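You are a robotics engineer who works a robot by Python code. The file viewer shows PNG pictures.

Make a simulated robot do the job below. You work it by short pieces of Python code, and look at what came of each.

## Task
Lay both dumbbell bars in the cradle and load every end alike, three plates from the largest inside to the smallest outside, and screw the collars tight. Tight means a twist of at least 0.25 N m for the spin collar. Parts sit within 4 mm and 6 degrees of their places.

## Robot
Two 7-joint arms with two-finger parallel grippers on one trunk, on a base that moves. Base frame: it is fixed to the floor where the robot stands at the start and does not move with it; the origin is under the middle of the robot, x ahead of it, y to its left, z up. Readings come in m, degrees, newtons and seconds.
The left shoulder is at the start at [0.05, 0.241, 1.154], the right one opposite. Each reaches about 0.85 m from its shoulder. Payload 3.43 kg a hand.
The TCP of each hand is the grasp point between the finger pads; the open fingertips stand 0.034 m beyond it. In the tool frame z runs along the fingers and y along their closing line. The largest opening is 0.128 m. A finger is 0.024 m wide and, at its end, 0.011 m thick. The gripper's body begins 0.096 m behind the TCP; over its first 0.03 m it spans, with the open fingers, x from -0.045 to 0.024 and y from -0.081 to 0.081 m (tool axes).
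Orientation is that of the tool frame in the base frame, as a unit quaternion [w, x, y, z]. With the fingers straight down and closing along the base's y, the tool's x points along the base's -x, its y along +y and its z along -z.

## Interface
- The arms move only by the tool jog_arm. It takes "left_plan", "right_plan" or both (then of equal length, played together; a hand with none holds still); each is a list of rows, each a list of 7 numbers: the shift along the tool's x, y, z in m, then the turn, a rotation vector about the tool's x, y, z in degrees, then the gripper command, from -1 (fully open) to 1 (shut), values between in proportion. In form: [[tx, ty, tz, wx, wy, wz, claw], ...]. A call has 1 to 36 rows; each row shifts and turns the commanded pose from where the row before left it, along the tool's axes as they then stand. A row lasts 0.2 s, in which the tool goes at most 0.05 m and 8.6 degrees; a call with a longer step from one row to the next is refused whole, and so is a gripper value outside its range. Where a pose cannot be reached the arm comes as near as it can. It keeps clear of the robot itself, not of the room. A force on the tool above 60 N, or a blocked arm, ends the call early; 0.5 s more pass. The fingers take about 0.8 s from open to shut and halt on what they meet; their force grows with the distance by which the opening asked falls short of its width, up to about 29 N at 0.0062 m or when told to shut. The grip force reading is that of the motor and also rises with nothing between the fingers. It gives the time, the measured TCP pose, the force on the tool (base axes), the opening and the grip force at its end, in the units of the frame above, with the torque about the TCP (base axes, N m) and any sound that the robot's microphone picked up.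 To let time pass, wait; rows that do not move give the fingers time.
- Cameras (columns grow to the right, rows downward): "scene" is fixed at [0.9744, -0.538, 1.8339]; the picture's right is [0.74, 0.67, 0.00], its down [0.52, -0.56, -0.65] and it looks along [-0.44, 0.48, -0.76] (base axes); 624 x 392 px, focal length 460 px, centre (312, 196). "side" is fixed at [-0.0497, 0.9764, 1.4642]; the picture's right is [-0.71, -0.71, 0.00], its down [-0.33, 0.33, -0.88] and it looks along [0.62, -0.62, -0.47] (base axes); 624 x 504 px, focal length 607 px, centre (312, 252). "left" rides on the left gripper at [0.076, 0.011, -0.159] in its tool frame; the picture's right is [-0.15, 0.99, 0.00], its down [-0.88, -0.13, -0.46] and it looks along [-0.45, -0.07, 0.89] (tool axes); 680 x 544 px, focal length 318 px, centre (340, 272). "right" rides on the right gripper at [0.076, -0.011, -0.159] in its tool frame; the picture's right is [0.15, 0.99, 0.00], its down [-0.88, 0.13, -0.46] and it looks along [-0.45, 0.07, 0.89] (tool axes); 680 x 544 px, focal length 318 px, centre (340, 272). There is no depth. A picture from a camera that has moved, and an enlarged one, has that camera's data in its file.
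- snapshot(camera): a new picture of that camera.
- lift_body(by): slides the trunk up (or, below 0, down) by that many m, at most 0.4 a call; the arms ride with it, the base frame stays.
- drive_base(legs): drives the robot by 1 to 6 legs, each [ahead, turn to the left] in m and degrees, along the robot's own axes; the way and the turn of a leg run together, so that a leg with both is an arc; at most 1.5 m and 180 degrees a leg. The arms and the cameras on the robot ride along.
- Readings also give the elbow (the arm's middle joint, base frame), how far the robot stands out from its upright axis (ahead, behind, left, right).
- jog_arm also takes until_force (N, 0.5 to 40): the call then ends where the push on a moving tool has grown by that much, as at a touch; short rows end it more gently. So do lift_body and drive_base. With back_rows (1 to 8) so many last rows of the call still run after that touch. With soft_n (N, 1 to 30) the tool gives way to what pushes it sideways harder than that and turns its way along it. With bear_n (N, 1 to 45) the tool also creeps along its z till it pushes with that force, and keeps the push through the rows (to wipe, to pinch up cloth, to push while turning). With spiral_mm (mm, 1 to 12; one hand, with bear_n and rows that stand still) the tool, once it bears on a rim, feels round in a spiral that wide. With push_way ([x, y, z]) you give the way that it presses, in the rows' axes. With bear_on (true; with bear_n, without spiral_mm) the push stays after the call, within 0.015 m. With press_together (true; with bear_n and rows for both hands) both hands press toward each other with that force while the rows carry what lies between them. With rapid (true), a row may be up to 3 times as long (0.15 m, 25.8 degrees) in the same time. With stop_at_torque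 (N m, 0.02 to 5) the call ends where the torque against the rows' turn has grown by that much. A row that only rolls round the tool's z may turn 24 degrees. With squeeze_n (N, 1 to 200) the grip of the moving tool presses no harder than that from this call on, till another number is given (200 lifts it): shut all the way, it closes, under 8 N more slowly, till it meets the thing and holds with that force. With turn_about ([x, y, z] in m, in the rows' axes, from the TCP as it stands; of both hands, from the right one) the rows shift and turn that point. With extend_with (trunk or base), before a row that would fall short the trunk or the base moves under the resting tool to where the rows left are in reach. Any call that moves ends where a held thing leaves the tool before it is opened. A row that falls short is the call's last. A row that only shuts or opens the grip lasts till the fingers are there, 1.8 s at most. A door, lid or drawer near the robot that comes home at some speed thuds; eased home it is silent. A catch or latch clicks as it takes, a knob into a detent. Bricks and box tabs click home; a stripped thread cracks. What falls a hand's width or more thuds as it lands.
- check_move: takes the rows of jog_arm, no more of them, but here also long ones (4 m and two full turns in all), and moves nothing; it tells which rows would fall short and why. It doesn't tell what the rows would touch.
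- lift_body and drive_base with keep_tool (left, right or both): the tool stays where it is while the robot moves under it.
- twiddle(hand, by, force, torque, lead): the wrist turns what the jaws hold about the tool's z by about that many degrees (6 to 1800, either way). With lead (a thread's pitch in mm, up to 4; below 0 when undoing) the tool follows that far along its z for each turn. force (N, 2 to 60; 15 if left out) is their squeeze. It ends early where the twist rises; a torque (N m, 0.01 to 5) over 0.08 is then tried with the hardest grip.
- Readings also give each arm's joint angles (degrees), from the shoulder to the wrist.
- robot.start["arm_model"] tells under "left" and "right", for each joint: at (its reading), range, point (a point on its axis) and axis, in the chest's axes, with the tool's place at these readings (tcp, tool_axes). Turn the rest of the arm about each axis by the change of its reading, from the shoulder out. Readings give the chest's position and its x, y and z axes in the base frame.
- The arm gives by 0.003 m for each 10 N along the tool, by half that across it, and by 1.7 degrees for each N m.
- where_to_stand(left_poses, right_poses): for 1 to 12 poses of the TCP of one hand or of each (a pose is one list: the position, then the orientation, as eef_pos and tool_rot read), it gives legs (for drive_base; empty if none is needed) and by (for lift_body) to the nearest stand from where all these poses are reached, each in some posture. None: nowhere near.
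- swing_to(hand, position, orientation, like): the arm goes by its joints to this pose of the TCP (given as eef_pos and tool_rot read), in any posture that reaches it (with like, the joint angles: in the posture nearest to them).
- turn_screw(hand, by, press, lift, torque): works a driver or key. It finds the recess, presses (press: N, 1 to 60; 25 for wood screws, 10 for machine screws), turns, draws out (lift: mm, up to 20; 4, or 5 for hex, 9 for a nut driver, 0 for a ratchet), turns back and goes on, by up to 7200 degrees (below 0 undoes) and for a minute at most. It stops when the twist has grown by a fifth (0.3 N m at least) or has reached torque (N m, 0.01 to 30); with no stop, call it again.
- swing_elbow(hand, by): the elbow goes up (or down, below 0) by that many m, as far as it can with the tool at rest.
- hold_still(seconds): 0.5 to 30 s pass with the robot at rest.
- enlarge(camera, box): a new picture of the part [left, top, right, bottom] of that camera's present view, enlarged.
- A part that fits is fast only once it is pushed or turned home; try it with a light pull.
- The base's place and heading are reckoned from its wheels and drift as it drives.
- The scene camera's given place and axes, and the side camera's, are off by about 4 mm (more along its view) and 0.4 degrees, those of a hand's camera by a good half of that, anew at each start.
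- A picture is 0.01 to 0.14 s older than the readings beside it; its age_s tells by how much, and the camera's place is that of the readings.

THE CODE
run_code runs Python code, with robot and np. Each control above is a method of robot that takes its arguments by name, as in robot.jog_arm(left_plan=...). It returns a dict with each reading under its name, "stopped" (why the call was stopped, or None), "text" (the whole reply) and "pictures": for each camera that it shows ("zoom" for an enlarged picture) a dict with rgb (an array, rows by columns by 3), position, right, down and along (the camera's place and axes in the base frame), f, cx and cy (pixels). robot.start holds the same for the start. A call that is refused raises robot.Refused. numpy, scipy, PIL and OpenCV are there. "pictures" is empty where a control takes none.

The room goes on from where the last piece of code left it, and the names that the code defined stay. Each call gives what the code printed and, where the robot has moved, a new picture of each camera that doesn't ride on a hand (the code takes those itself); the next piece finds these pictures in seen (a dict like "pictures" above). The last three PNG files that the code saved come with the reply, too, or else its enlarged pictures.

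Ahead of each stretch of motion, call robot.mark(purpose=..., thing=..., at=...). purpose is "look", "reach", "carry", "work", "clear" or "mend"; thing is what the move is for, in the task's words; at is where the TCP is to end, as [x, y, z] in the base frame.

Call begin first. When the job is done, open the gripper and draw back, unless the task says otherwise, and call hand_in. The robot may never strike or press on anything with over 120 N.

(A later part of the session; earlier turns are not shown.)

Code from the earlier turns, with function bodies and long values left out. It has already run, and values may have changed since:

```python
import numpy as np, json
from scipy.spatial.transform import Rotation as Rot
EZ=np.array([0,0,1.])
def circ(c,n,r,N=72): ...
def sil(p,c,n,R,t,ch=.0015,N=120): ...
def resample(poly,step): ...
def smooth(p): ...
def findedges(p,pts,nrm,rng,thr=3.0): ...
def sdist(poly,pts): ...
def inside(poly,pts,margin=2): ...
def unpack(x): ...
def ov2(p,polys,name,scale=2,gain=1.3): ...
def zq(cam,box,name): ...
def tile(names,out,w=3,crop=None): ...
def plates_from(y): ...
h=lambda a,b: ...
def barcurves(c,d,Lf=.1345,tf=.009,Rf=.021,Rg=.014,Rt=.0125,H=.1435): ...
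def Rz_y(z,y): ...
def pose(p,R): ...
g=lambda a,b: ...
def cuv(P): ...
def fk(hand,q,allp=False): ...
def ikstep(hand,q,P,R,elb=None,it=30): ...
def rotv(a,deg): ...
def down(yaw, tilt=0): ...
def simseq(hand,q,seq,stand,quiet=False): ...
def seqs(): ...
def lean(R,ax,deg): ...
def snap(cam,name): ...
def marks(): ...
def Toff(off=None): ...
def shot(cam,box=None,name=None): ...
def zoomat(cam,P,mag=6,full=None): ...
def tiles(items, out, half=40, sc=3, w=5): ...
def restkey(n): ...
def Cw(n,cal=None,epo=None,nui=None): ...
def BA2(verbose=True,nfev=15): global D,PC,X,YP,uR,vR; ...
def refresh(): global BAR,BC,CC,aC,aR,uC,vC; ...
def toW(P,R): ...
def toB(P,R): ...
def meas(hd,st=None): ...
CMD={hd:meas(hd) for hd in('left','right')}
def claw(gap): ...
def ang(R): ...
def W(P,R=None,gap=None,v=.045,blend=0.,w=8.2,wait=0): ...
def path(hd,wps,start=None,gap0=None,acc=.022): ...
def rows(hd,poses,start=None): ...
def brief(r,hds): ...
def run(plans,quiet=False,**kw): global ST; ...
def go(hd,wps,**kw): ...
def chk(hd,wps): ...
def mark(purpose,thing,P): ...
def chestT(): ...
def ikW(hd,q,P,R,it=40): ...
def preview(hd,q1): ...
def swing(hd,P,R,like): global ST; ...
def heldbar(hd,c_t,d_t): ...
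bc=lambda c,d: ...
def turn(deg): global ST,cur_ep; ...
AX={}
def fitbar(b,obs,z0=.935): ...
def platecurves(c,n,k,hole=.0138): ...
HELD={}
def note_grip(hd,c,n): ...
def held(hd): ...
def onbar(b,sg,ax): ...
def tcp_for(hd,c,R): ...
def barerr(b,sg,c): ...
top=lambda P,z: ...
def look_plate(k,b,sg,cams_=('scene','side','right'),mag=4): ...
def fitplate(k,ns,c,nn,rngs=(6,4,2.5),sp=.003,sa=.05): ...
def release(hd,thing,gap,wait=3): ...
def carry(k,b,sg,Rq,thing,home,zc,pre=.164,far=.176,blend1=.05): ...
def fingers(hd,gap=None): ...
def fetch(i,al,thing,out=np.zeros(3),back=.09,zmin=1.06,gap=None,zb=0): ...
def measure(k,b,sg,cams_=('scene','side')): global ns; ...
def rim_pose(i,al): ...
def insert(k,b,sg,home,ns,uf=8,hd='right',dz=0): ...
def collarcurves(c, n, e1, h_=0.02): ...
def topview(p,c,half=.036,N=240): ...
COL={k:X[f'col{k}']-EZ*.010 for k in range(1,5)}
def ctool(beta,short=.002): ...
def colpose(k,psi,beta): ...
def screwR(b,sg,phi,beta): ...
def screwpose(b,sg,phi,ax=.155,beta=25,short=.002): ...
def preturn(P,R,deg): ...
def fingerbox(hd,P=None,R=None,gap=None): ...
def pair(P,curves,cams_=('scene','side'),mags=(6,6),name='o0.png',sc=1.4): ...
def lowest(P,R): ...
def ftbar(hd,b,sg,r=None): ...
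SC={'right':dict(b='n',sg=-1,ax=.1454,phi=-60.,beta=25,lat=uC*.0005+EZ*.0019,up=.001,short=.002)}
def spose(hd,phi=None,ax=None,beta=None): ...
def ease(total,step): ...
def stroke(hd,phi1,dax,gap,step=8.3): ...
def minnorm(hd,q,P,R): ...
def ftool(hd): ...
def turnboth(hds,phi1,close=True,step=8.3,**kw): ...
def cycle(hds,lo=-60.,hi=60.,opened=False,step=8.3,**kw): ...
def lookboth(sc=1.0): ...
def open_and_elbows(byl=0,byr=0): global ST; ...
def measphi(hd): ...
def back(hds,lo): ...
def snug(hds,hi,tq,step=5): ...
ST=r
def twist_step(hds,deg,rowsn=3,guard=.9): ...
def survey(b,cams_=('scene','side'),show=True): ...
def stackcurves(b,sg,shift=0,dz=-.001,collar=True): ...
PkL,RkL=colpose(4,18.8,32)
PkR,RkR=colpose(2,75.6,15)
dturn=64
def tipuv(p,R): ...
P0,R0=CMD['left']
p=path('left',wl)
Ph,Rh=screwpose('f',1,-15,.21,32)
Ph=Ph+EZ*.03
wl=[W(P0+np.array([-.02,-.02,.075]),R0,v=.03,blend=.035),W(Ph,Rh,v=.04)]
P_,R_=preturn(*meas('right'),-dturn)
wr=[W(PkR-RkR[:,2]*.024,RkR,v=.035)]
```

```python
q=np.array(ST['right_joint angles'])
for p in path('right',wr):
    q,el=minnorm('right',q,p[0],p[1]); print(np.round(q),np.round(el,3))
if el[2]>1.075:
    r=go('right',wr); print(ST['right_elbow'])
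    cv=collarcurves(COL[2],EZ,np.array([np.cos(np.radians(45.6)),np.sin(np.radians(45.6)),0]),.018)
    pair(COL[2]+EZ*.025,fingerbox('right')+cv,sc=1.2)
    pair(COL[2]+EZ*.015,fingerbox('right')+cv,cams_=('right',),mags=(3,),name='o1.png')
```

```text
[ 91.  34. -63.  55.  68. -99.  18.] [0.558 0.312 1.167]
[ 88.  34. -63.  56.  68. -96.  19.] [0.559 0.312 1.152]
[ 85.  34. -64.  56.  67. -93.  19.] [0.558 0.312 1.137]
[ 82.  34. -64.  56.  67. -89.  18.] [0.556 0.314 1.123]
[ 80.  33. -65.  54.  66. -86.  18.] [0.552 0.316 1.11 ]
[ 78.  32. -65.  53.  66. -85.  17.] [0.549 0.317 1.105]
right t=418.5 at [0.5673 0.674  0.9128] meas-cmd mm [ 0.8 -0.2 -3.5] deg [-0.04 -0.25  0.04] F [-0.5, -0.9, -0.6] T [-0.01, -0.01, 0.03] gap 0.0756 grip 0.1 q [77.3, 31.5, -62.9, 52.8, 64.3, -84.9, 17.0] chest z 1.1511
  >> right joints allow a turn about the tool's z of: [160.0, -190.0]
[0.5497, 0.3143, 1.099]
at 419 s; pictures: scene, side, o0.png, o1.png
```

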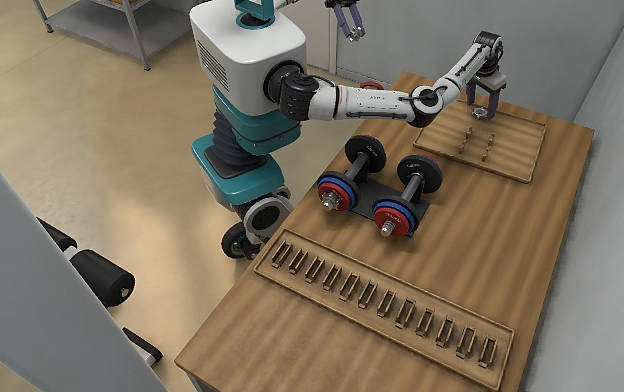

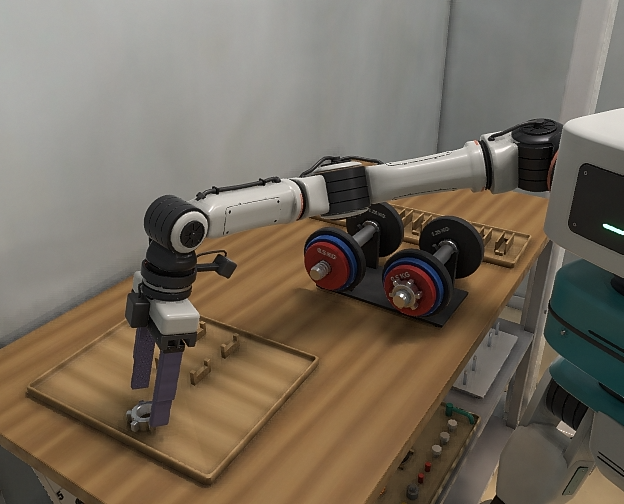

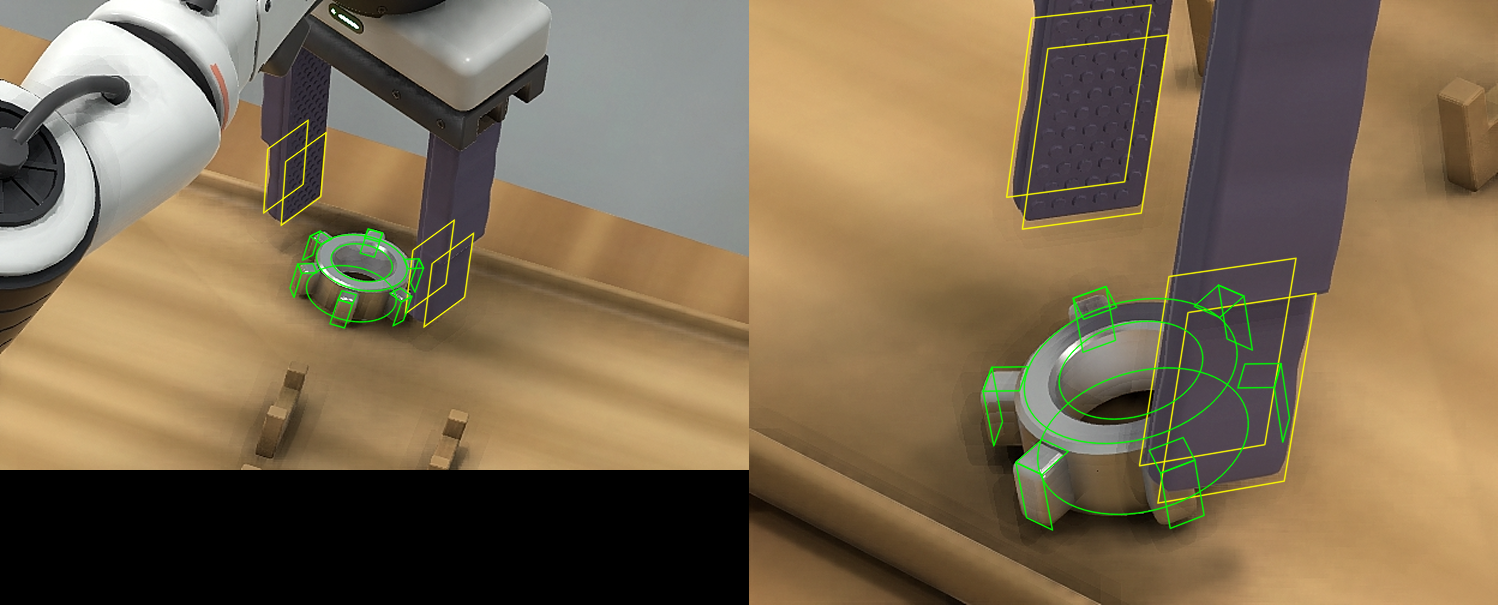

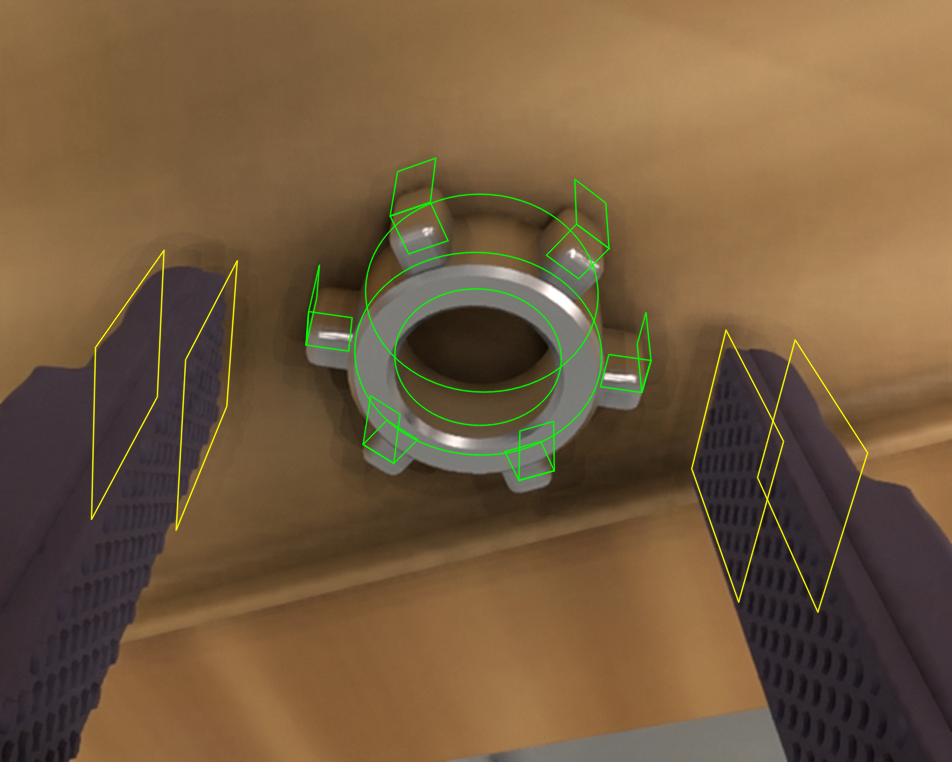

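```python
Pg=PkR+np.array([-.0005,.0005,.0])
r=go('right',[W(Pg,v=.008),W(Pg,gap=0,wait=3)])
HELD['right']=[ctool(15),RkR.T@EZ]
c,cv=ftool('right'); print(c-COL[2])
pair(c,cv+fingerbox('right'),cams_=('side','right'),mags=(6,3),sc=1.2)
dback=12.3-ST['robot x, y, heading'][2]; print(dback)
Pt,Rt=screwpose('f',-1,-20,.19,15); Pt=Pt+EZ*.115
Pb,Rb=preturn(Pt,Rt,dback)
P0,R0=CMD['right']
wr=[W(P0+np.array([-.01,-.015,.08]),R0,v=.03,blend=.035),W(Pb,Rb,v=.04)]
chk('right',wr)
q=np.array(ST['right_joint angles'])
for a in path('right',wr):
    q,el=minnorm('right',q,a[0],a[1]); print(np.round(a[0],3),np.round(a[1][:,2],2),round(lowest(a[0],a[1]),3),np.round(a[0]+a[1]@HELD['right'][0],3),np.round(q),np.round(el,3))
```

```text
right t=421.0 at [0.5687 0.6809 0.8917] meas-cmd mm [ 1.2  0.2 -1.4] deg [-0.11 -0.16  0.05] F [0.6, -0.8, -0.3] T [0.03, 0.0, 0.01] gap 0.0554 grip 29.3 q [76.5, 30.0, -64.9, 49.0, 65.0, -81.2, 15.6] chest z 1.1546
  >> left_mean force: [0.03, 0.07, -1.72] | right_mean force: [-0.02, -0.25, 0.14] | right joints allow a turn about the tool's z of: [160.0, -190.0]
[ 0.0008  0.0007 -0.0015]
-63.2
18 rows; every row is in reach
[0.566 0.678 0.909] [ 0.06  0.25 -0.97] 0.995 [0.567 0.683 0.88 ] [ 78.  31. -65.  51.  65. -83.  17.] [0.543 0.32  1.104]
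[0.562 0.672 0.937] [ 0.06  0.25 -0.97] 1.023 [0.563 0.678 0.908] [ 80.  32. -64.  54.  66. -87.  18.] [0.548 0.317 1.114]
[0.556 0.664 0.964] [ 0.06  0.25 -0.97] 1.05 [0.557 0.67  0.935] [ 81.  34. -63.  58.  67. -90.  20.] [0.555 0.313 1.124]
[0.551 0.658 0.975] [ 0.    0.22 -0.98] 1.059 [0.55  0.663 0.945] [ 83.  33. -62.  56.  70. -93.  22.] [0.553 0.315 1.129]
[0.546 0.652 0.982] [-0.09  0.18 -0.98] 1.063 [0.542 0.656 0.953] [ 83.  32. -60.  51.  73. -96.  23.] [0.549 0.319 1.134]
[0.54  0.645 0.989] [-0.19  0.15 -0.97] 1.065 [0.533 0.648 0.96 ] [ 84.  31. -57.  47.  77. -99.  26.] [0.546 0.322 1.137]
[0.533 0.637 0.995] [-0.29  0.13 -0.95] 1.064 [0.523 0.639 0.967] [  84.   31.  -55.   43.   81. -101.   29.] [0.546 0.322 1.138]
[0.526 0.63  1.001] [-0.39  0.11 -0.92] 1.06 [0.514 0.631 0.974] [  84.   31.  -53.   41.   84. -104.   32.] [0.547 0.322 1.137]
[0.52  0.622 1.007] [-0.48  0.11 -0.87] 1.056 [0.504 0.623 0.981] [  83.   32.  -50.   40.   88. -105.   37.] [0.549 0.319 1.134]
[0.513 0.614 1.012] [-0.57  0.11 -0.82] 1.052 [0.495 0.616 0.989] [  81.   33.  -47.   40.   92. -107.   42.] [0.554 0.314 1.128]
[0.506 0.606 1.018] [-0.65  0.12 -0.75] 1.048 [0.486 0.608 0.997] [  79.   34.  -44.   41.   96. -107.   48.] [0.56  0.306 1.118]
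[0.5   0.599 1.024] [-0.72  0.13 -0.68] 1.044 [0.477 0.601 1.005] [  76.   36.  -41.   44.  101. -107.   55.] [0.567 0.296 1.106]
[0.493 0.591 1.03 ] [-0.78  0.16 -0.6 ] 1.04 [0.469 0.594 1.014] [  72.   38.  -37.   48.  106. -106.   62.] [0.575 0.283 1.091]
[0.486 0.583 1.036] [-0.83  0.19 -0.52] 1.037 [0.461 0.588 1.022] [  67.   41.  -34.   53.  111. -103.   69.] [0.581 0.268 1.075]
[0.479 0.575 1.042] [-0.87  0.23 -0.43] 1.035 [0.453 0.581 1.031] [  62.   43.  -30.   58.  116. -100.   76.] [0.588 0.25  1.059]
[0.473 0.568 1.048] [-0.9   0.27 -0.34] 1.034 [0.446 0.575 1.039] [ 56.  45. -27.  64. 121. -95.  83.] [0.593 0.23  1.043]
[0.468 0.561 1.052] [-0.91  0.31 -0.27] 1.031 [0.44  0.57  1.046] [ 51.  47. -24.  69. 125. -91.  87.] [0.596 0.213 1.031]
[0.465 0.559 1.054] [-0.91  0.33 -0.24] 1.029 [0.438 0.568 1.049] [ 49.  48. -23.  71. 127. -89.  89.] [0.597 0.205 1.026]
at 421 s; pictures: scene, side, o0.png
```

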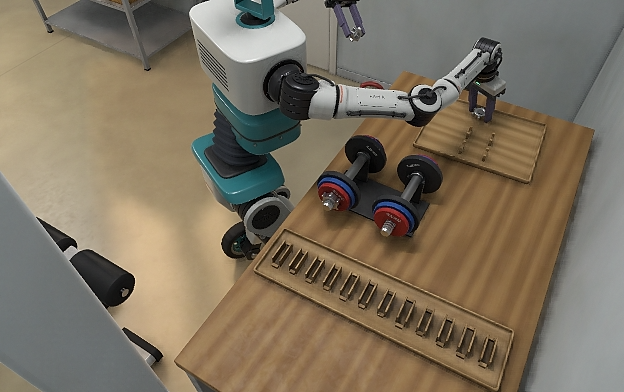

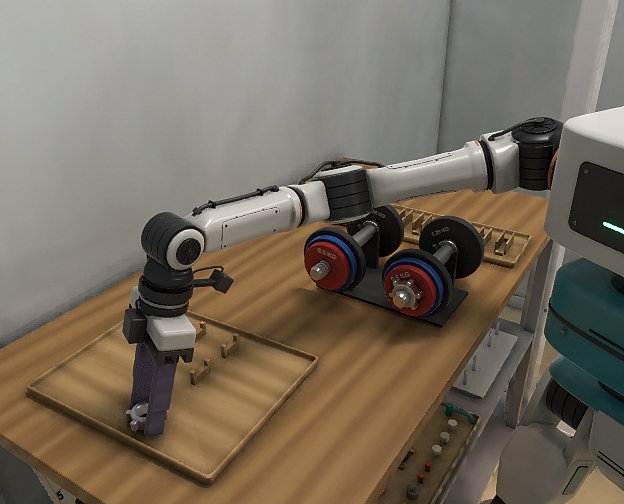

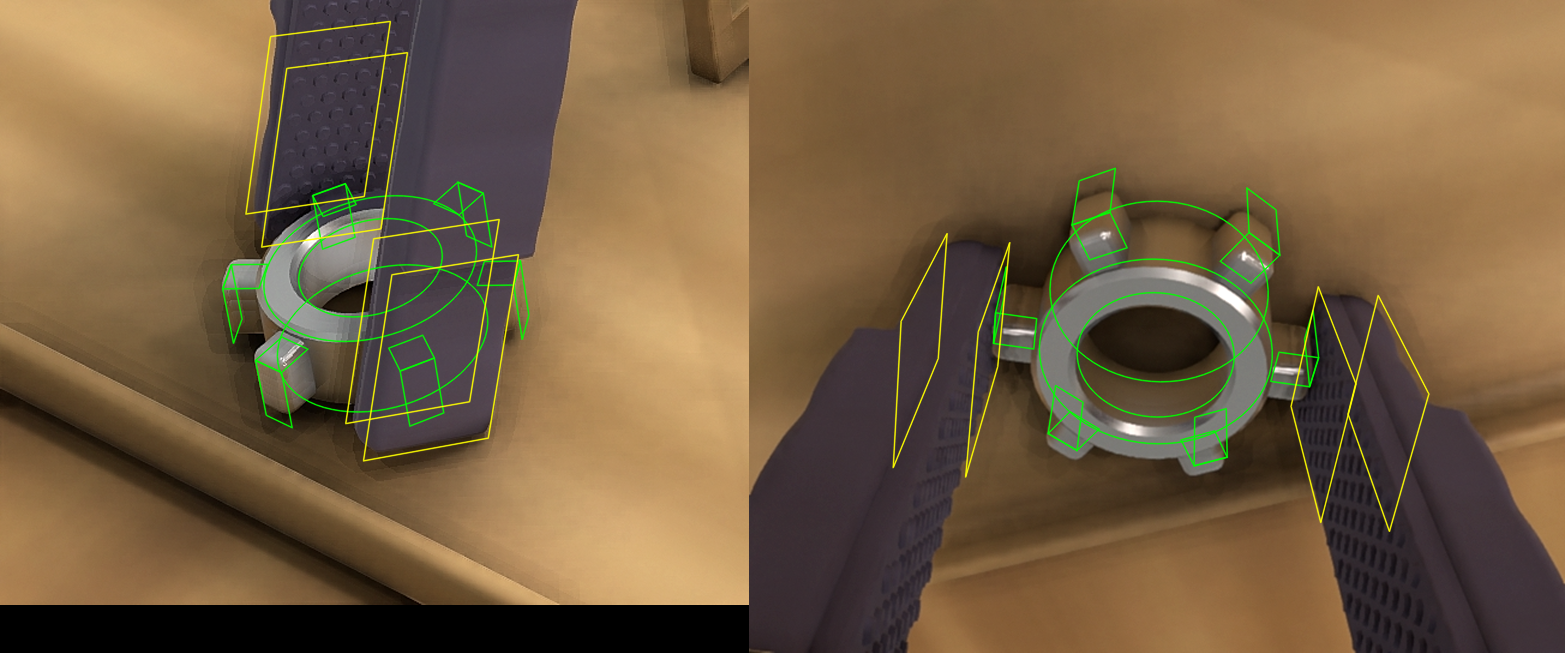

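```python
HELD['right']=[ctool(15)-np.array([.0005,0,0]),RkR.T@EZ]
dback=11-75.5
Pt,Rt=screwpose('f',-1,-30,.19,15)
Pb,Rb=preturn(Pt,Rt,dback)
Rm=Rot.from_rotvec(Rot.from_matrix(Rb@R0.T).as_rotvec()*.5).as_matrix()@R0
Pm=np.array([.50,.585,1.075])
wr=[W(P0+np.array([-.01,-.015,.08]),R0,v=.035,blend=.035),W(Pm,Rm,v=.04)]
chk('right',wr)
q=np.array(ST['right_joint angles'])
for a in path('right',wr):
    q,el=minnorm('right',q,a[0],a[1]); print(np.round(a[0],3),np.round(a[1][:,2],2),round(lowest(a[0],a[1]),3),np.round(a[0]+a[1]@HELD['right'][0],3),np.round(q),np.round(el,3))
print('after (in pre-turn frame)',np.round(Pb,3))
from scipy.spatial.transform import Slerp
sl=Slerp([0,1],Rot.from_matrix([Rm,Rb]))
for f in np.linspace(0,1,9)[1:]:
    P=Pm+(Pb-Pm)*f; q,el=minnorm('right',q,P,sl(f).as_matrix()); print(np.round(q),np.round(preturn(el,np.eye(3),-dback)[0],3),np.round(preturn(P,np.eye(3),-dback)[0],3))
```

```text
11 rows; every row is in reach
[0.566 0.678 0.908] [ 0.06  0.25 -0.97] 0.994 [0.567 0.684 0.879] [ 78.  31. -65.  51.  65. -83.  16.] [0.543 0.32  1.103]
[0.562 0.672 0.937] [ 0.06  0.25 -0.97] 1.024 [0.564 0.678 0.908] [ 80.  32. -64.  54.  66. -87.  18.] [0.549 0.317 1.114]
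[0.556 0.664 0.968] [ 0.06  0.25 -0.97] 1.054 [0.558 0.67  0.939] [ 82.  34. -63.  58.  67. -91.  20.] [0.555 0.313 1.125]
[0.55  0.655 0.985] [-0.02  0.22 -0.97] 1.068 [0.549 0.66  0.956] [ 83.  33. -61.  56.  71. -94.  22.] [0.555 0.313 1.132]
[0.542 0.644 1.   ] [-0.11  0.19 -0.97] 1.079 [0.538 0.649 0.971] [ 84.  34. -58.  54.  75. -98.  24.] [0.556 0.313 1.137]
[0.534 0.633 1.015] [-0.21  0.17 -0.96] 1.088 [0.527 0.636 0.986] [  84.   34.  -56.   53.   79. -101.   28.] [0.559 0.31  1.14 ]
[0.526 0.621 1.03 ] [-0.31  0.16 -0.94] 1.096 [0.516 0.624 1.002] [  84.   35.  -53.   52.   83. -104.   32.] [0.562 0.306 1.141]
[0.517 0.609 1.044] [-0.41  0.15 -0.9 ] 1.101 [0.505 0.612 1.018] [  84.   36.  -50.   53.   88. -106.   38.] [0.567 0.301 1.14 ]
[0.509 0.598 1.059] [-0.5   0.14 -0.86] 1.105 [0.493 0.601 1.034] [  83.   38.  -47.   54.   93. -108.   43.] [0.573 0.295 1.137]
[0.503 0.589 1.07 ] [-0.56  0.15 -0.81] 1.108 [0.485 0.592 1.047] [  82.   39.  -44.   55.   96. -109.   48.] [0.577 0.289 1.133]
[0.5   0.585 1.075] [-0.59  0.15 -0.79] 1.109 [0.482 0.588 1.052] [  81.   40.  -43.   56.   98. -109.   51.] [0.579 0.286 1.131]
after (in pre-turn frame) [0.455 0.566 0.939]
[  76.   41.  -41.   57.  102. -106.   54.] [ 0.46  -0.266  1.112] [ 0.698 -0.054  1.058]
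[  71.   42.  -39.   59.  105. -104.   56.] [ 0.453 -0.273  1.093] [ 0.693 -0.05   1.041]
[  66.   43.  -37.   60.  109. -101.   59.] [ 0.444 -0.28   1.075] [ 0.688 -0.046  1.024]
[ 61.  44. -35.  61. 113. -97.  61.] [ 0.434 -0.286  1.057] [ 0.684 -0.042  1.007]
[ 56.  45. -33.  62. 116. -94.  62.] [ 0.423 -0.29   1.039] [ 0.679 -0.037  0.99 ]
[ 50.  45. -31.  63. 120. -91.  63.] [ 0.411 -0.294  1.022] [ 0.675 -0.033  0.973]
[ 45.  44. -29.  64. 123. -88.  63.] [ 0.399 -0.295  1.005] [ 0.67  -0.029  0.956]
[ 40.  44. -27.  64. 126. -85.  64.] [ 0.386 -0.296  0.989] [ 0.666 -0.025  0.939]
at 421 s; pictures: scene, side
```

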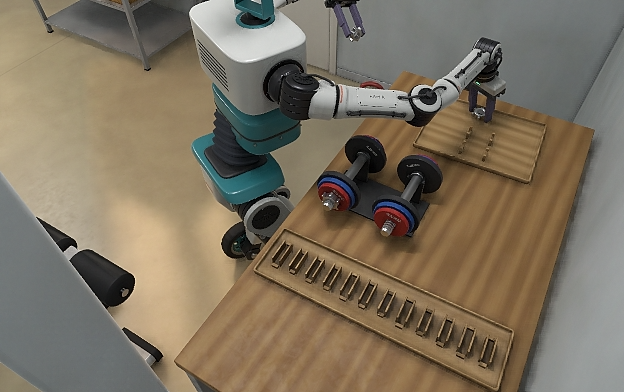

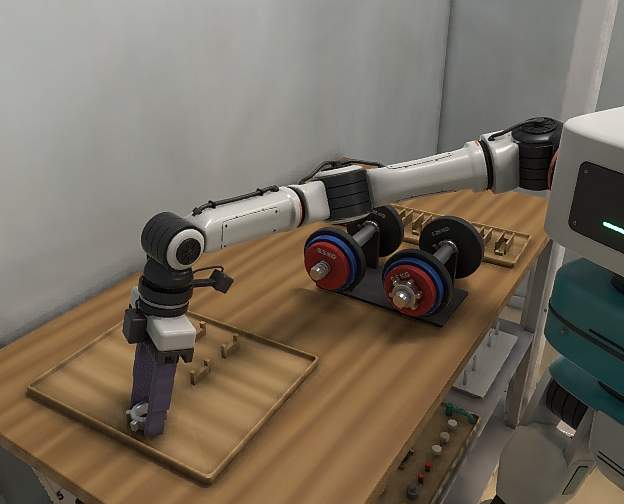

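```python
mark('carry','spin collar',screwpose('f',-1,-30,.166,15)[0])
r=go('right',wr); print(ST['right_elbow'],held('right')[0])
if ST['right_elbow'][2]>1.10 and .053<ST['right_finger_gap']<.058 and not r['stopped']:
    turn(-65.5)
    print(barerr('f',1,held('left')[0]),barerr('f',-1,held('right')[0]),ST['right_elbow'],ST['left_elbow'])
    SC['left']=dict(b='f',sg=1,ax=.166,phi=-15,beta=32,lat=np.zeros(3),up=0,short=.002)
    SC['right']=dict(b='f',sg=-1,ax=.166,phi=-30,beta=15,lat=np.zeros(3),up=0,short=.002)
    cl,cvl=ftool('left'); cr,cvr=ftool('right')
    pair(cl,cvl+fingerbox('left'),sc=1.1); pair(cr,cvr+fingerbox('right'),name='o1.png',sc=1.1)
```

```text
right t=423.7 at [0.5005 0.5851 1.0764] meas-cmd mm [0.5 0.1 1.4] deg [-0.07 -0.03 -0.21] F [-0.5, 0.4, -1.7] T [0.01, -0.05, 0.0] gap 0.0554 grip 28.3 q [80.9, 39.7, -43.1, 56.0, 97.9, -109.0, 51.0] chest z 1.1552
  >> right joints allow a turn about the tool's z of: [120.0, -220.0]
[0.5855, 0.2816, 1.1311] [0.4823 0.5885 1.0535]
[0.0921, 0.1007, 11.5] [0.0924, 0.1029, 1.1552]
left t=426.9 at [0.5836 0.4111 0.9741] meas-cmd mm [0. 0. 0.] deg [0. 0. 0.] F [0.1, -0.3, -0.8] T [0.04, 0.0, 0.02] gap 0.0555 grip 28.7 q [59.5, 34.2, -33.1, 56.9, -72.5, 102.3, -62.9] chest z 1.1552
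right t=426.9 at [ 0.7035 -0.052   1.0753] meas-cmd mm [0. 0. 0.] deg [0. 0. 0.] F [0.7, 0.0, -0.5] T [-0.02, -0.02, 0.01] gap 0.0554 grip 29.1 q [80.8, 39.7, -43.1, 56.2, 97.8, -109.0, 51.0] chest z 1.1552
[  4.3  26.5 197.3] [ 27.2 118.2 234.7] [0.4672, -0.2573, 1.1307] [0.2915, 0.5567, 1.038]
at 427 s; pictures: scene, side, o0.png, o1.png
```

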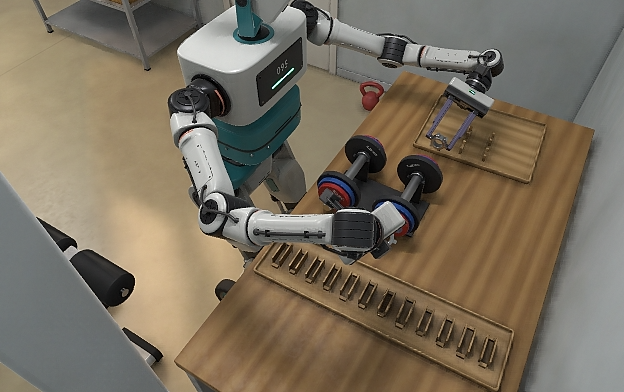

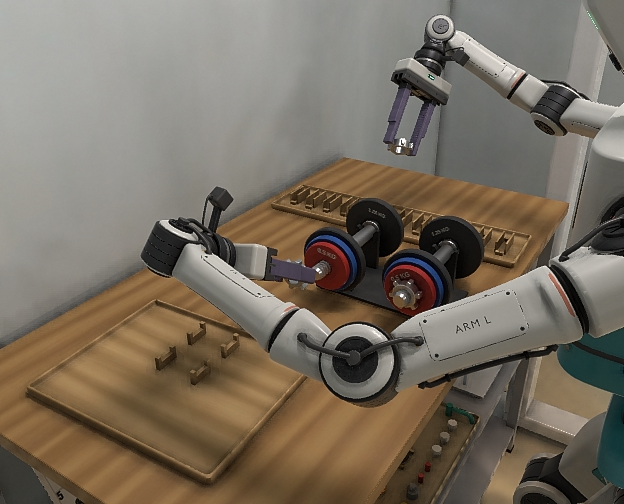

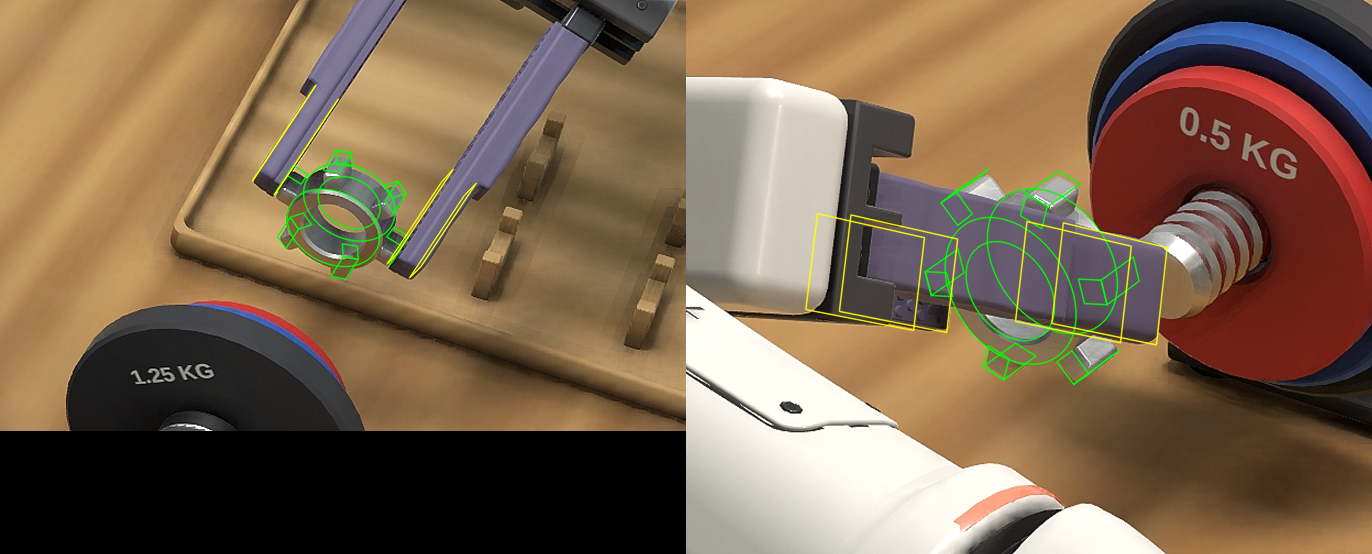

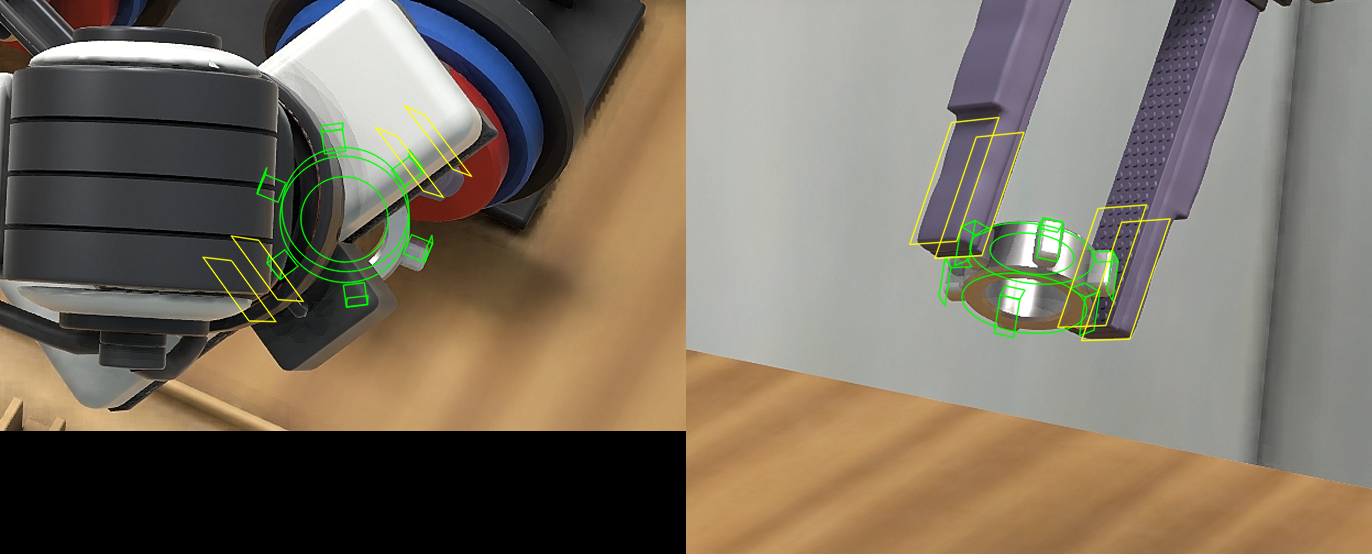

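```python
print({hd:[j['range'] for j in robot.start['arm_model'][hd]['joints']] if 'joints' in robot.start['arm_model'][hd] else None for hd in('left','right')})
def simto(hd,q,PR0,PR1,n=10):
    sl=Slerp([0,1],Rot.from_matrix([PR0[1],PR1[1]]))
    for f in np.linspace(0,1,n+1)[1:]: q,el=minnorm(hd,q,PR0[0]+(PR1[0]-PR0[0])*f,sl(f).as_matrix())
    return q,el
for hd,sg,cases in(('right',-1,[(15,[-30,-45,-15,0,15,30,40]),(10,[-30,-15,0,15,30])]),('left',1,[(32,[-15,0,15,30,45,60]),(20,[-15,0,15,30,45]),(12,[-15,-30,0,30])])):
    for be,phs in cases:
        q=np.array(ST[hd+'_joint angles']); cur=meas(hd)
        for ph in phs:
            nx=screwpose('f',sg,ph,.143,be); q,el=simto(hd,q,cur,nx); cur=nx
            print(hd,be,ph,np.round(q).astype(int),np.round(el,3),'clear',round((lowest(*nx)-.881)*1000))
```

```text
{'left': None, 'right': None}
right 15 -30 [ 37  42 -27  72 124 -78  67] [ 0.384 -0.287  0.977] clear 26
right 15 -45 [ 32  42 -23  75 124 -75  53] [ 0.37  -0.289  0.965] clear 12
right 15 -15 [ 42  42 -31  67 125 -82  81] [ 0.399 -0.281  0.989] clear 35
right 15 0 [ 47  40 -35  61 126 -87  94] [ 0.414 -0.27   0.999] clear 40
right 15 15 [ 51  38 -38  54 127 -92 106] [ 0.429 -0.256  1.008] clear 35
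right 15 30 [ 55  35 -41  46 128 -98 117] [ 0.443 -0.238  1.017] clear 26
right 15 40 [  58   32  -43   39  129 -101  124] [ 0.452 -0.224  1.023] clear 16
right 10 -30 [ 38  39 -27  65 127 -83  63] [ 0.392 -0.272  0.973] clear 17
right 10 -15 [ 42  39 -30  62 128 -85  77] [ 0.402 -0.269  0.982] clear 23
right 10 0 [ 45  38 -33  58 129 -88  90] [ 0.413 -0.263  0.99 ] clear 28
right 10 15 [ 48  37 -36  53 130 -92 103] [ 0.423 -0.254  0.998] clear 23
right 10 30 [ 51  35 -39  47 132 -95 116] [ 0.433 -0.244  1.005] clear 17
left 32 -15 [ 54  32 -34  64 -74  94 -59] [0.284 0.546 1.01 ] clear 73
left 32 0 [ 48  36 -31  77 -77  86 -66] [0.254 0.561 0.995] clear 79
left 32 15 [ 41  39 -27  87 -80  77 -75] [0.223 0.57  0.979] clear 73
left 32 30 [ 33  41 -23  95 -82  68 -86] [0.192 0.574 0.964] clear 58
left 32 45 [ 24  41 -18 101 -84  59 -99] [0.163 0.569 0.947] clear 37
left 32 60 [  16   39  -14  104  -83   52 -116] [0.138 0.556 0.927] clear 18
left 20 -15 [ 47  31 -28  63 -67  91 -64] [0.265 0.543 0.984] clear 44
left 20 0 [ 42  33 -25  71 -70  85 -75] [0.244 0.549 0.972] clear 50
left 20 15 [ 37  35 -22  78 -71  80 -87] [0.223 0.552 0.959] clear 44
left 20 30 [  31   35  -18   84  -73   75 -100] [0.204 0.55  0.945] clear 35
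left 20 45 [  26   34  -14   87  -73   70 -114] [0.187 0.543 0.93 ] clear 18
left 12 -15 [ 43  30 -25  62 -63  89 -68] [0.255 0.537 0.968] clear 28
left 12 -30 [ 46  29 -27  56 -61  93 -56] [0.268 0.533 0.976] clear 21
left 12 0 [ 39  31 -22  67 -65  86 -80] [0.242 0.538 0.959] clear 33
left 12 30 [  32   31  -16   75  -67   80 -107] [0.217 0.534 0.938] clear 21
at 427 s; pictures: none, as the robot has not moved
```

```python
SC['left'].update(phi=-30,up=-.000); SC['right'].update(phi=-45,up=0.0005)
SC['left']['up']=.001
PL,RL=spose('left'); PR_,RR_=spose('right')
dL=AX['f'][1]
wl=[W(PL+dL*.012+EZ*.002,RL,v=.02,blend=.01),W(PL,RL,v=.008)]
wr=[W(PR_-dL*.025+EZ*.008,RR_,v=.035,blend=.02),W(PR_,RR_,v=.01)]
pl=path('left',wl); pr=path('right',wr)
print(len(pl),len(pr),min(lowest(a[0],a[1]) for a in pr))
n=max(len(pl),len(pr))
print(robot.check_move(left_plan=rows('left',pl+[pl[-1]]*(n-len(pl))),right_plan=rows('right',pr+[pr[-1]]*(n-len(pr))))['text'])
mark('carry','spin collars',PR_)
r=run({'left':pl,'right':pr})
for hd in('left','right'): print(hd,barerr('f',SC[hd]['sg'],held(hd)[0]),ST[hd+'_elbow'])
lookboth(1.2)
```

```text
5 10 0.8930094827330108
every row is in reach
left t=429.4 at [0.5879 0.3799 0.9478] meas-cmd mm [-0.6 -0.9  1.6] deg [ 0.13 -0.01 -0.37] F [0.0, 0.2, -1.6] T [0.06, -0.01, -0.02] gap 0.0555 grip 29.0 q [61.4, 27.6, -36.8, 46.1, -71.7, 105.2, -56.1] chest z 1.1552
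right t=429.4 at [ 0.6592 -0.0037  0.9383] meas-cmd mm [ 0.  -1.7 -0.2] deg [-0.27  0.03  0.05] F [-0.3, 0.3, -1.8] T [-0.06, 0.03, -0.02] gap 0.0554 grip 28.6 q [33.4, 43.6, -23.1, 71.5, 126.4, -77.9, 50.7] chest z 1.1552
  >> left joints allow a turn about the tool's z of: [110.0, -230.0] | right joints allow a turn about the tool's z of: [130.0, -230.0]
left [ -0.9   1.7 165.8] [0.316, 0.5296, 1.0356]
right [ -0.4  -0.3 167.8] [0.3697, -0.2984, 0.9736]
at 429 s; pictures: scene, side, o0.png, o1.png
```

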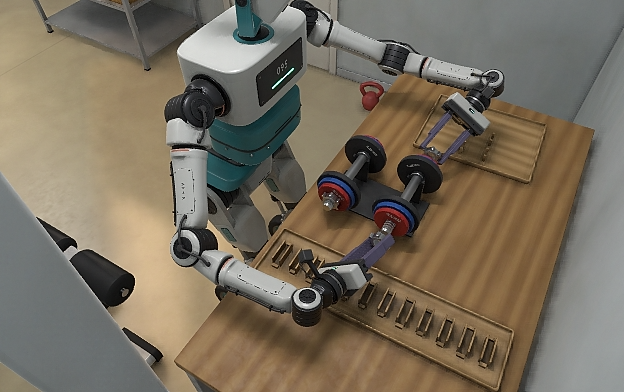

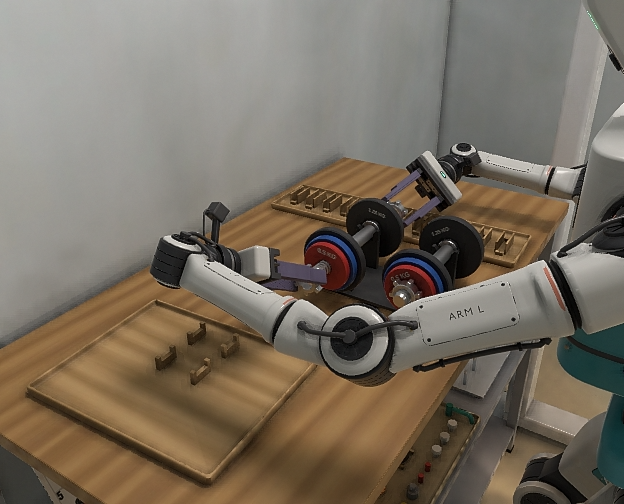

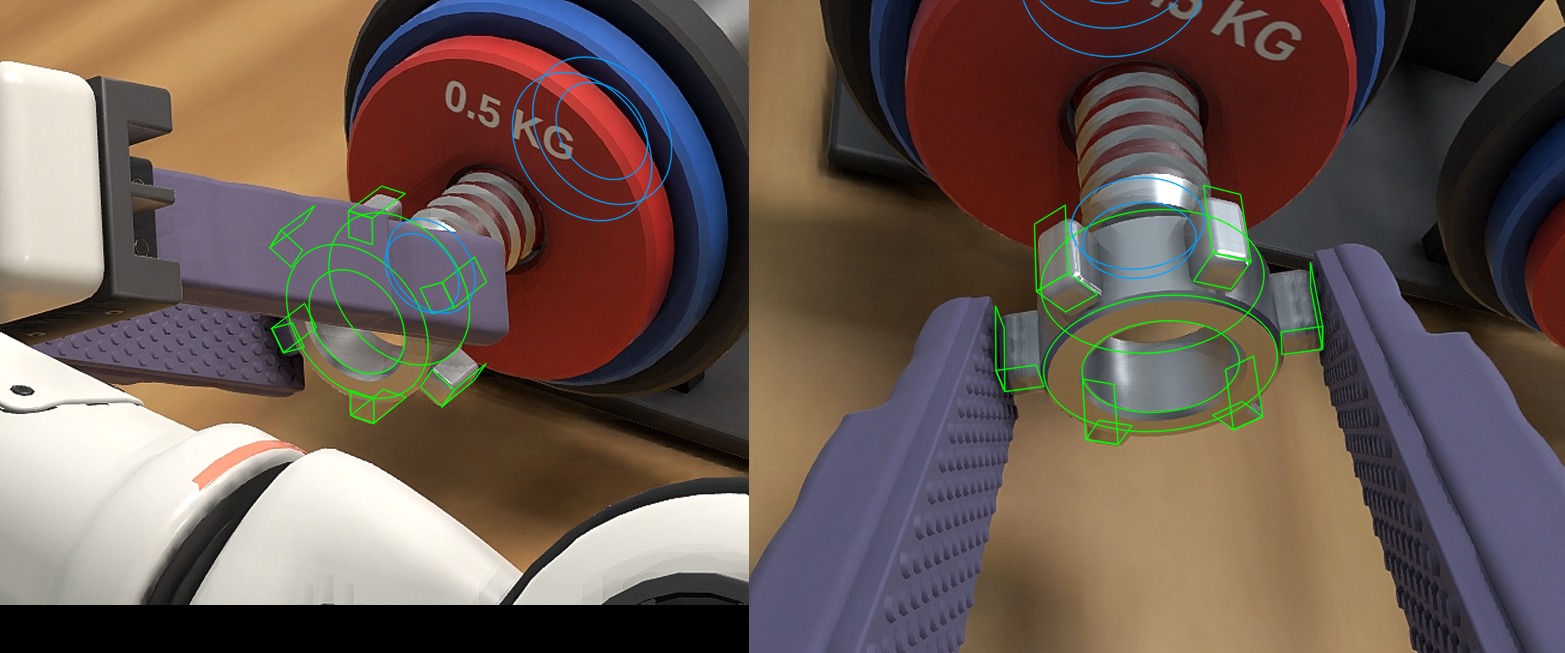

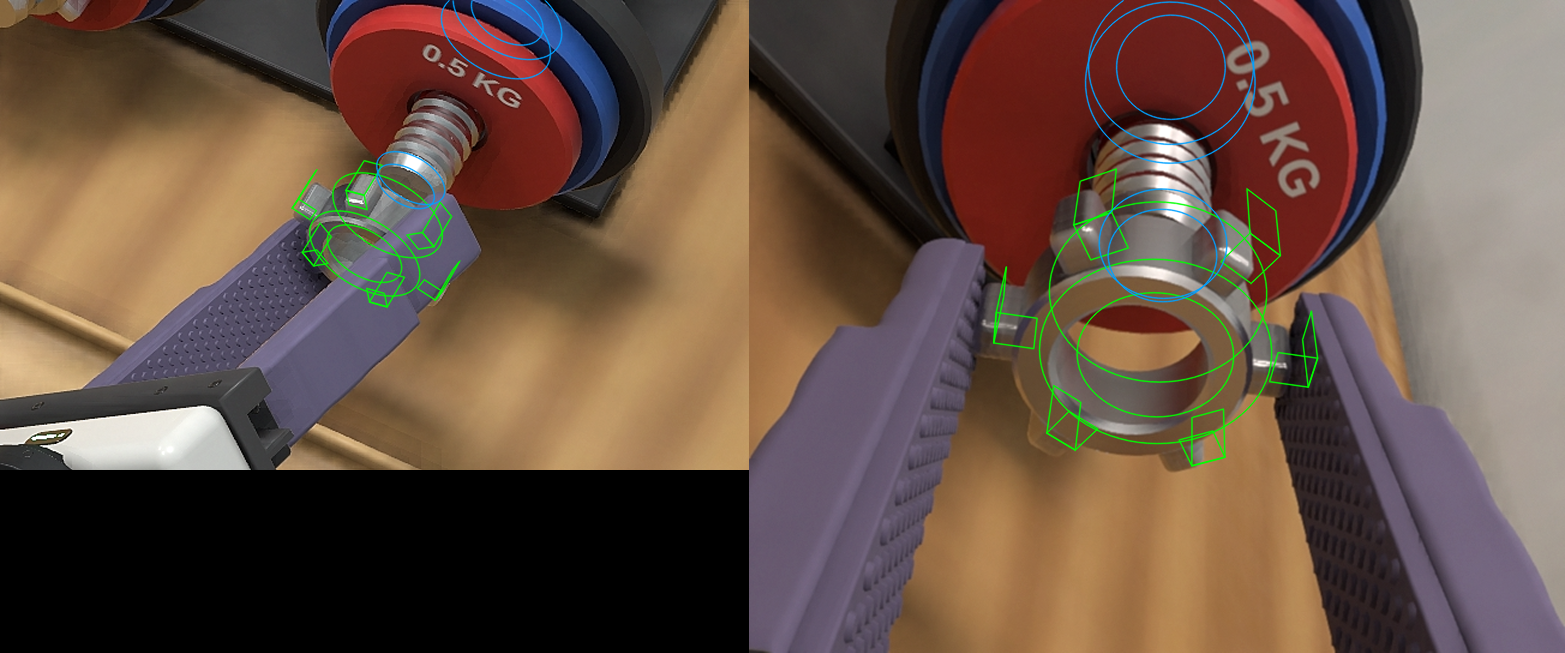

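```python
cr,cvr=ftool('right')
bl=[(x,(0,160,255)) for x in bc(*AX['f'])]
sc_=stackcurves('f',-1)
print(pair(cr+AX['f'][1]*.02,cvr+bl+sc_,cams_=('right',),mags=(2.5,),name='o0.png',sc=1.6))
print(pair(cr,cvr+bl+fingerbox('right'),cams_=('scene','side'),mags=(8,8),name='o1.png',sc=1.3))
print(meas('right')[1])
```

```text
['right279']
['scene281', 'side283']
[[-0.7219  0.6915 -0.0251]
 [ 0.112   0.1526  0.9819]
 [ 0.6828  0.7061 -0.1876]]
at 429 s; pictures: o0.png, o1.png
```

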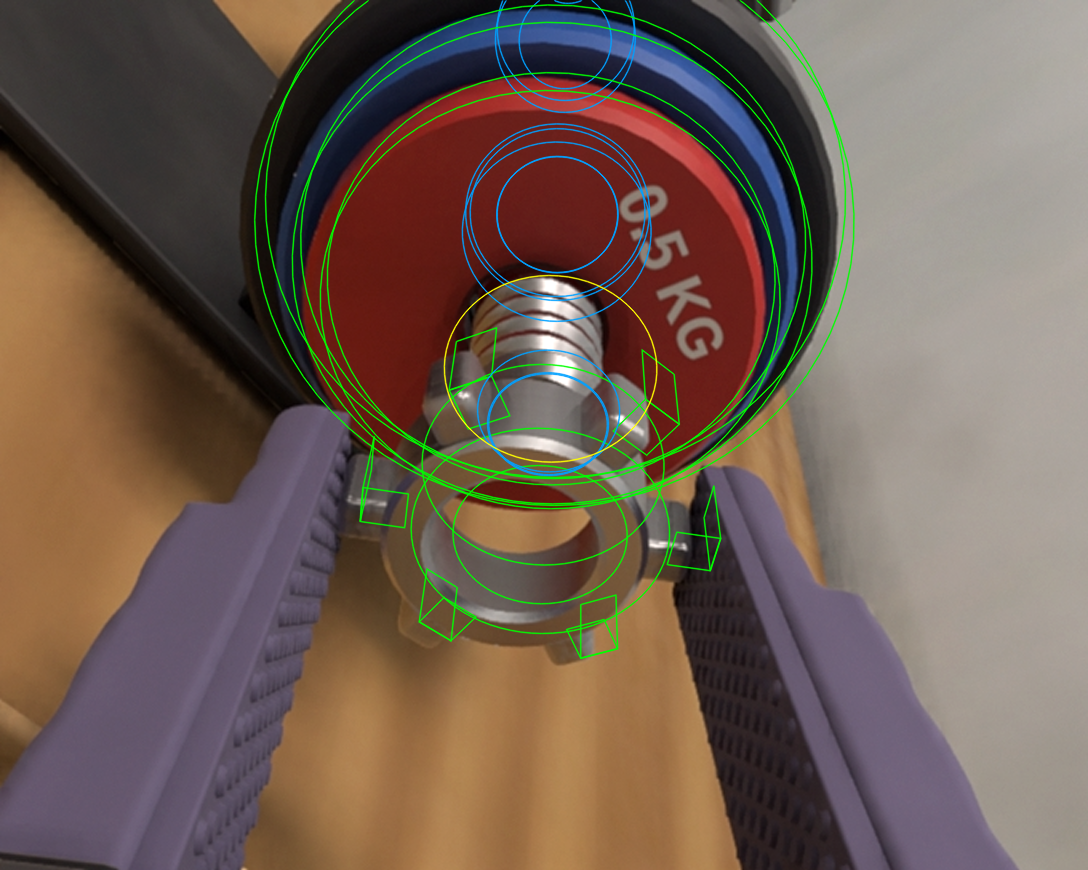

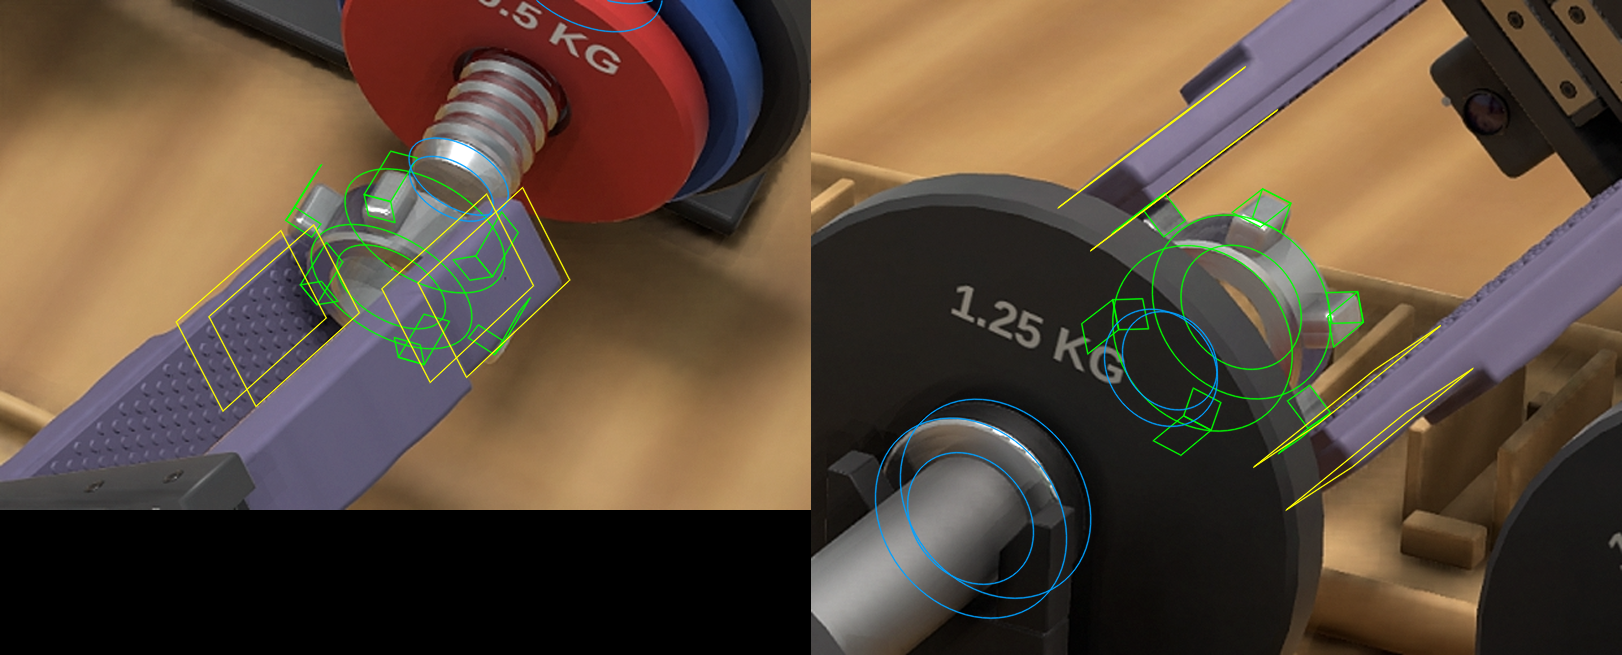

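```python
uF=np.cross(AX['f'][1],EZ)
SC['right']['lat']=uF*.0006+EZ*.0015; SC['left']['lat']=uF*.0009-EZ*.0004
mark('carry','spin collars',spose('right',ax=.1425)[0])
pl_={}
for hd in('left','right'):
    pl_[hd]=[(*spose(hd,ax=a),0.) for a in (.163,.1595,.156,.153,.150,.1475,.1455,.144,.143,.143)]
r=run(pl_,until_force=6)
for hd in('left','right'):
    SC[hd]['ax']=.143 if not r['stopped'] else barerr('f',SC[hd]['sg'],held(hd)[0])[2]/1000
    print(hd,ftbar(hd,'f',SC[hd]['sg']))
lookboth(1.1)
```

```text
left t=431.8 at [0.5918 0.362  0.9481] meas-cmd mm [-2.4  3.5  2.3] deg [-0.   -0.05 -0.34] F [-0.1, 1.2, -0.2] T [0.02, 0.05, 0.03] gap 0.0556 grip 28.8 q [60.8, 26.3, -37.1, 47.7, -71.6, 103.4, -54.6] chest z 1.1552
right t=431.8 at [0.6547 0.0197 0.941 ] meas-cmd mm [-0.2 -0.9  1. ] deg [-0.01 -0.37  0.07] F [-0.7, 1.1, -1.0] T [-0.07, 0.01, 0.2] gap 0.0554 grip 29.3 q [32.6, 42.3, -23.6, 74.8, 125.2, -74.7, 52.2] chest z 1.1552
  >> left joints allow a turn about the tool's z of: [110.0, -230.0] | right joints allow a turn about the tool's z of: [130.0, -230.0] | stopped in row 10 (left hand): the force on the tool changed by as much as was asked; the commanded pose now lies on the row's line, as far along as the tool got
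STOPPED: stopped in row 10 (left hand): the force on the tool changed by as much as was asked; the commanded pose now lies on the row's line, as far along as the tool got
left {'push': 1.2, 'Fu': 0.1, 'Fz': -0.2, 'twist': 0.048, 'pos': [-0.7, 2.1, 147.5]}
right {'push': -1.2, 'Fu': -0.5, 'Fz': -1.0, 'twist': -0.018, 'pos': [0.1, 2.5, 144.0]}
at 432 s; pictures: scene, side, o0.png, o1.png
```

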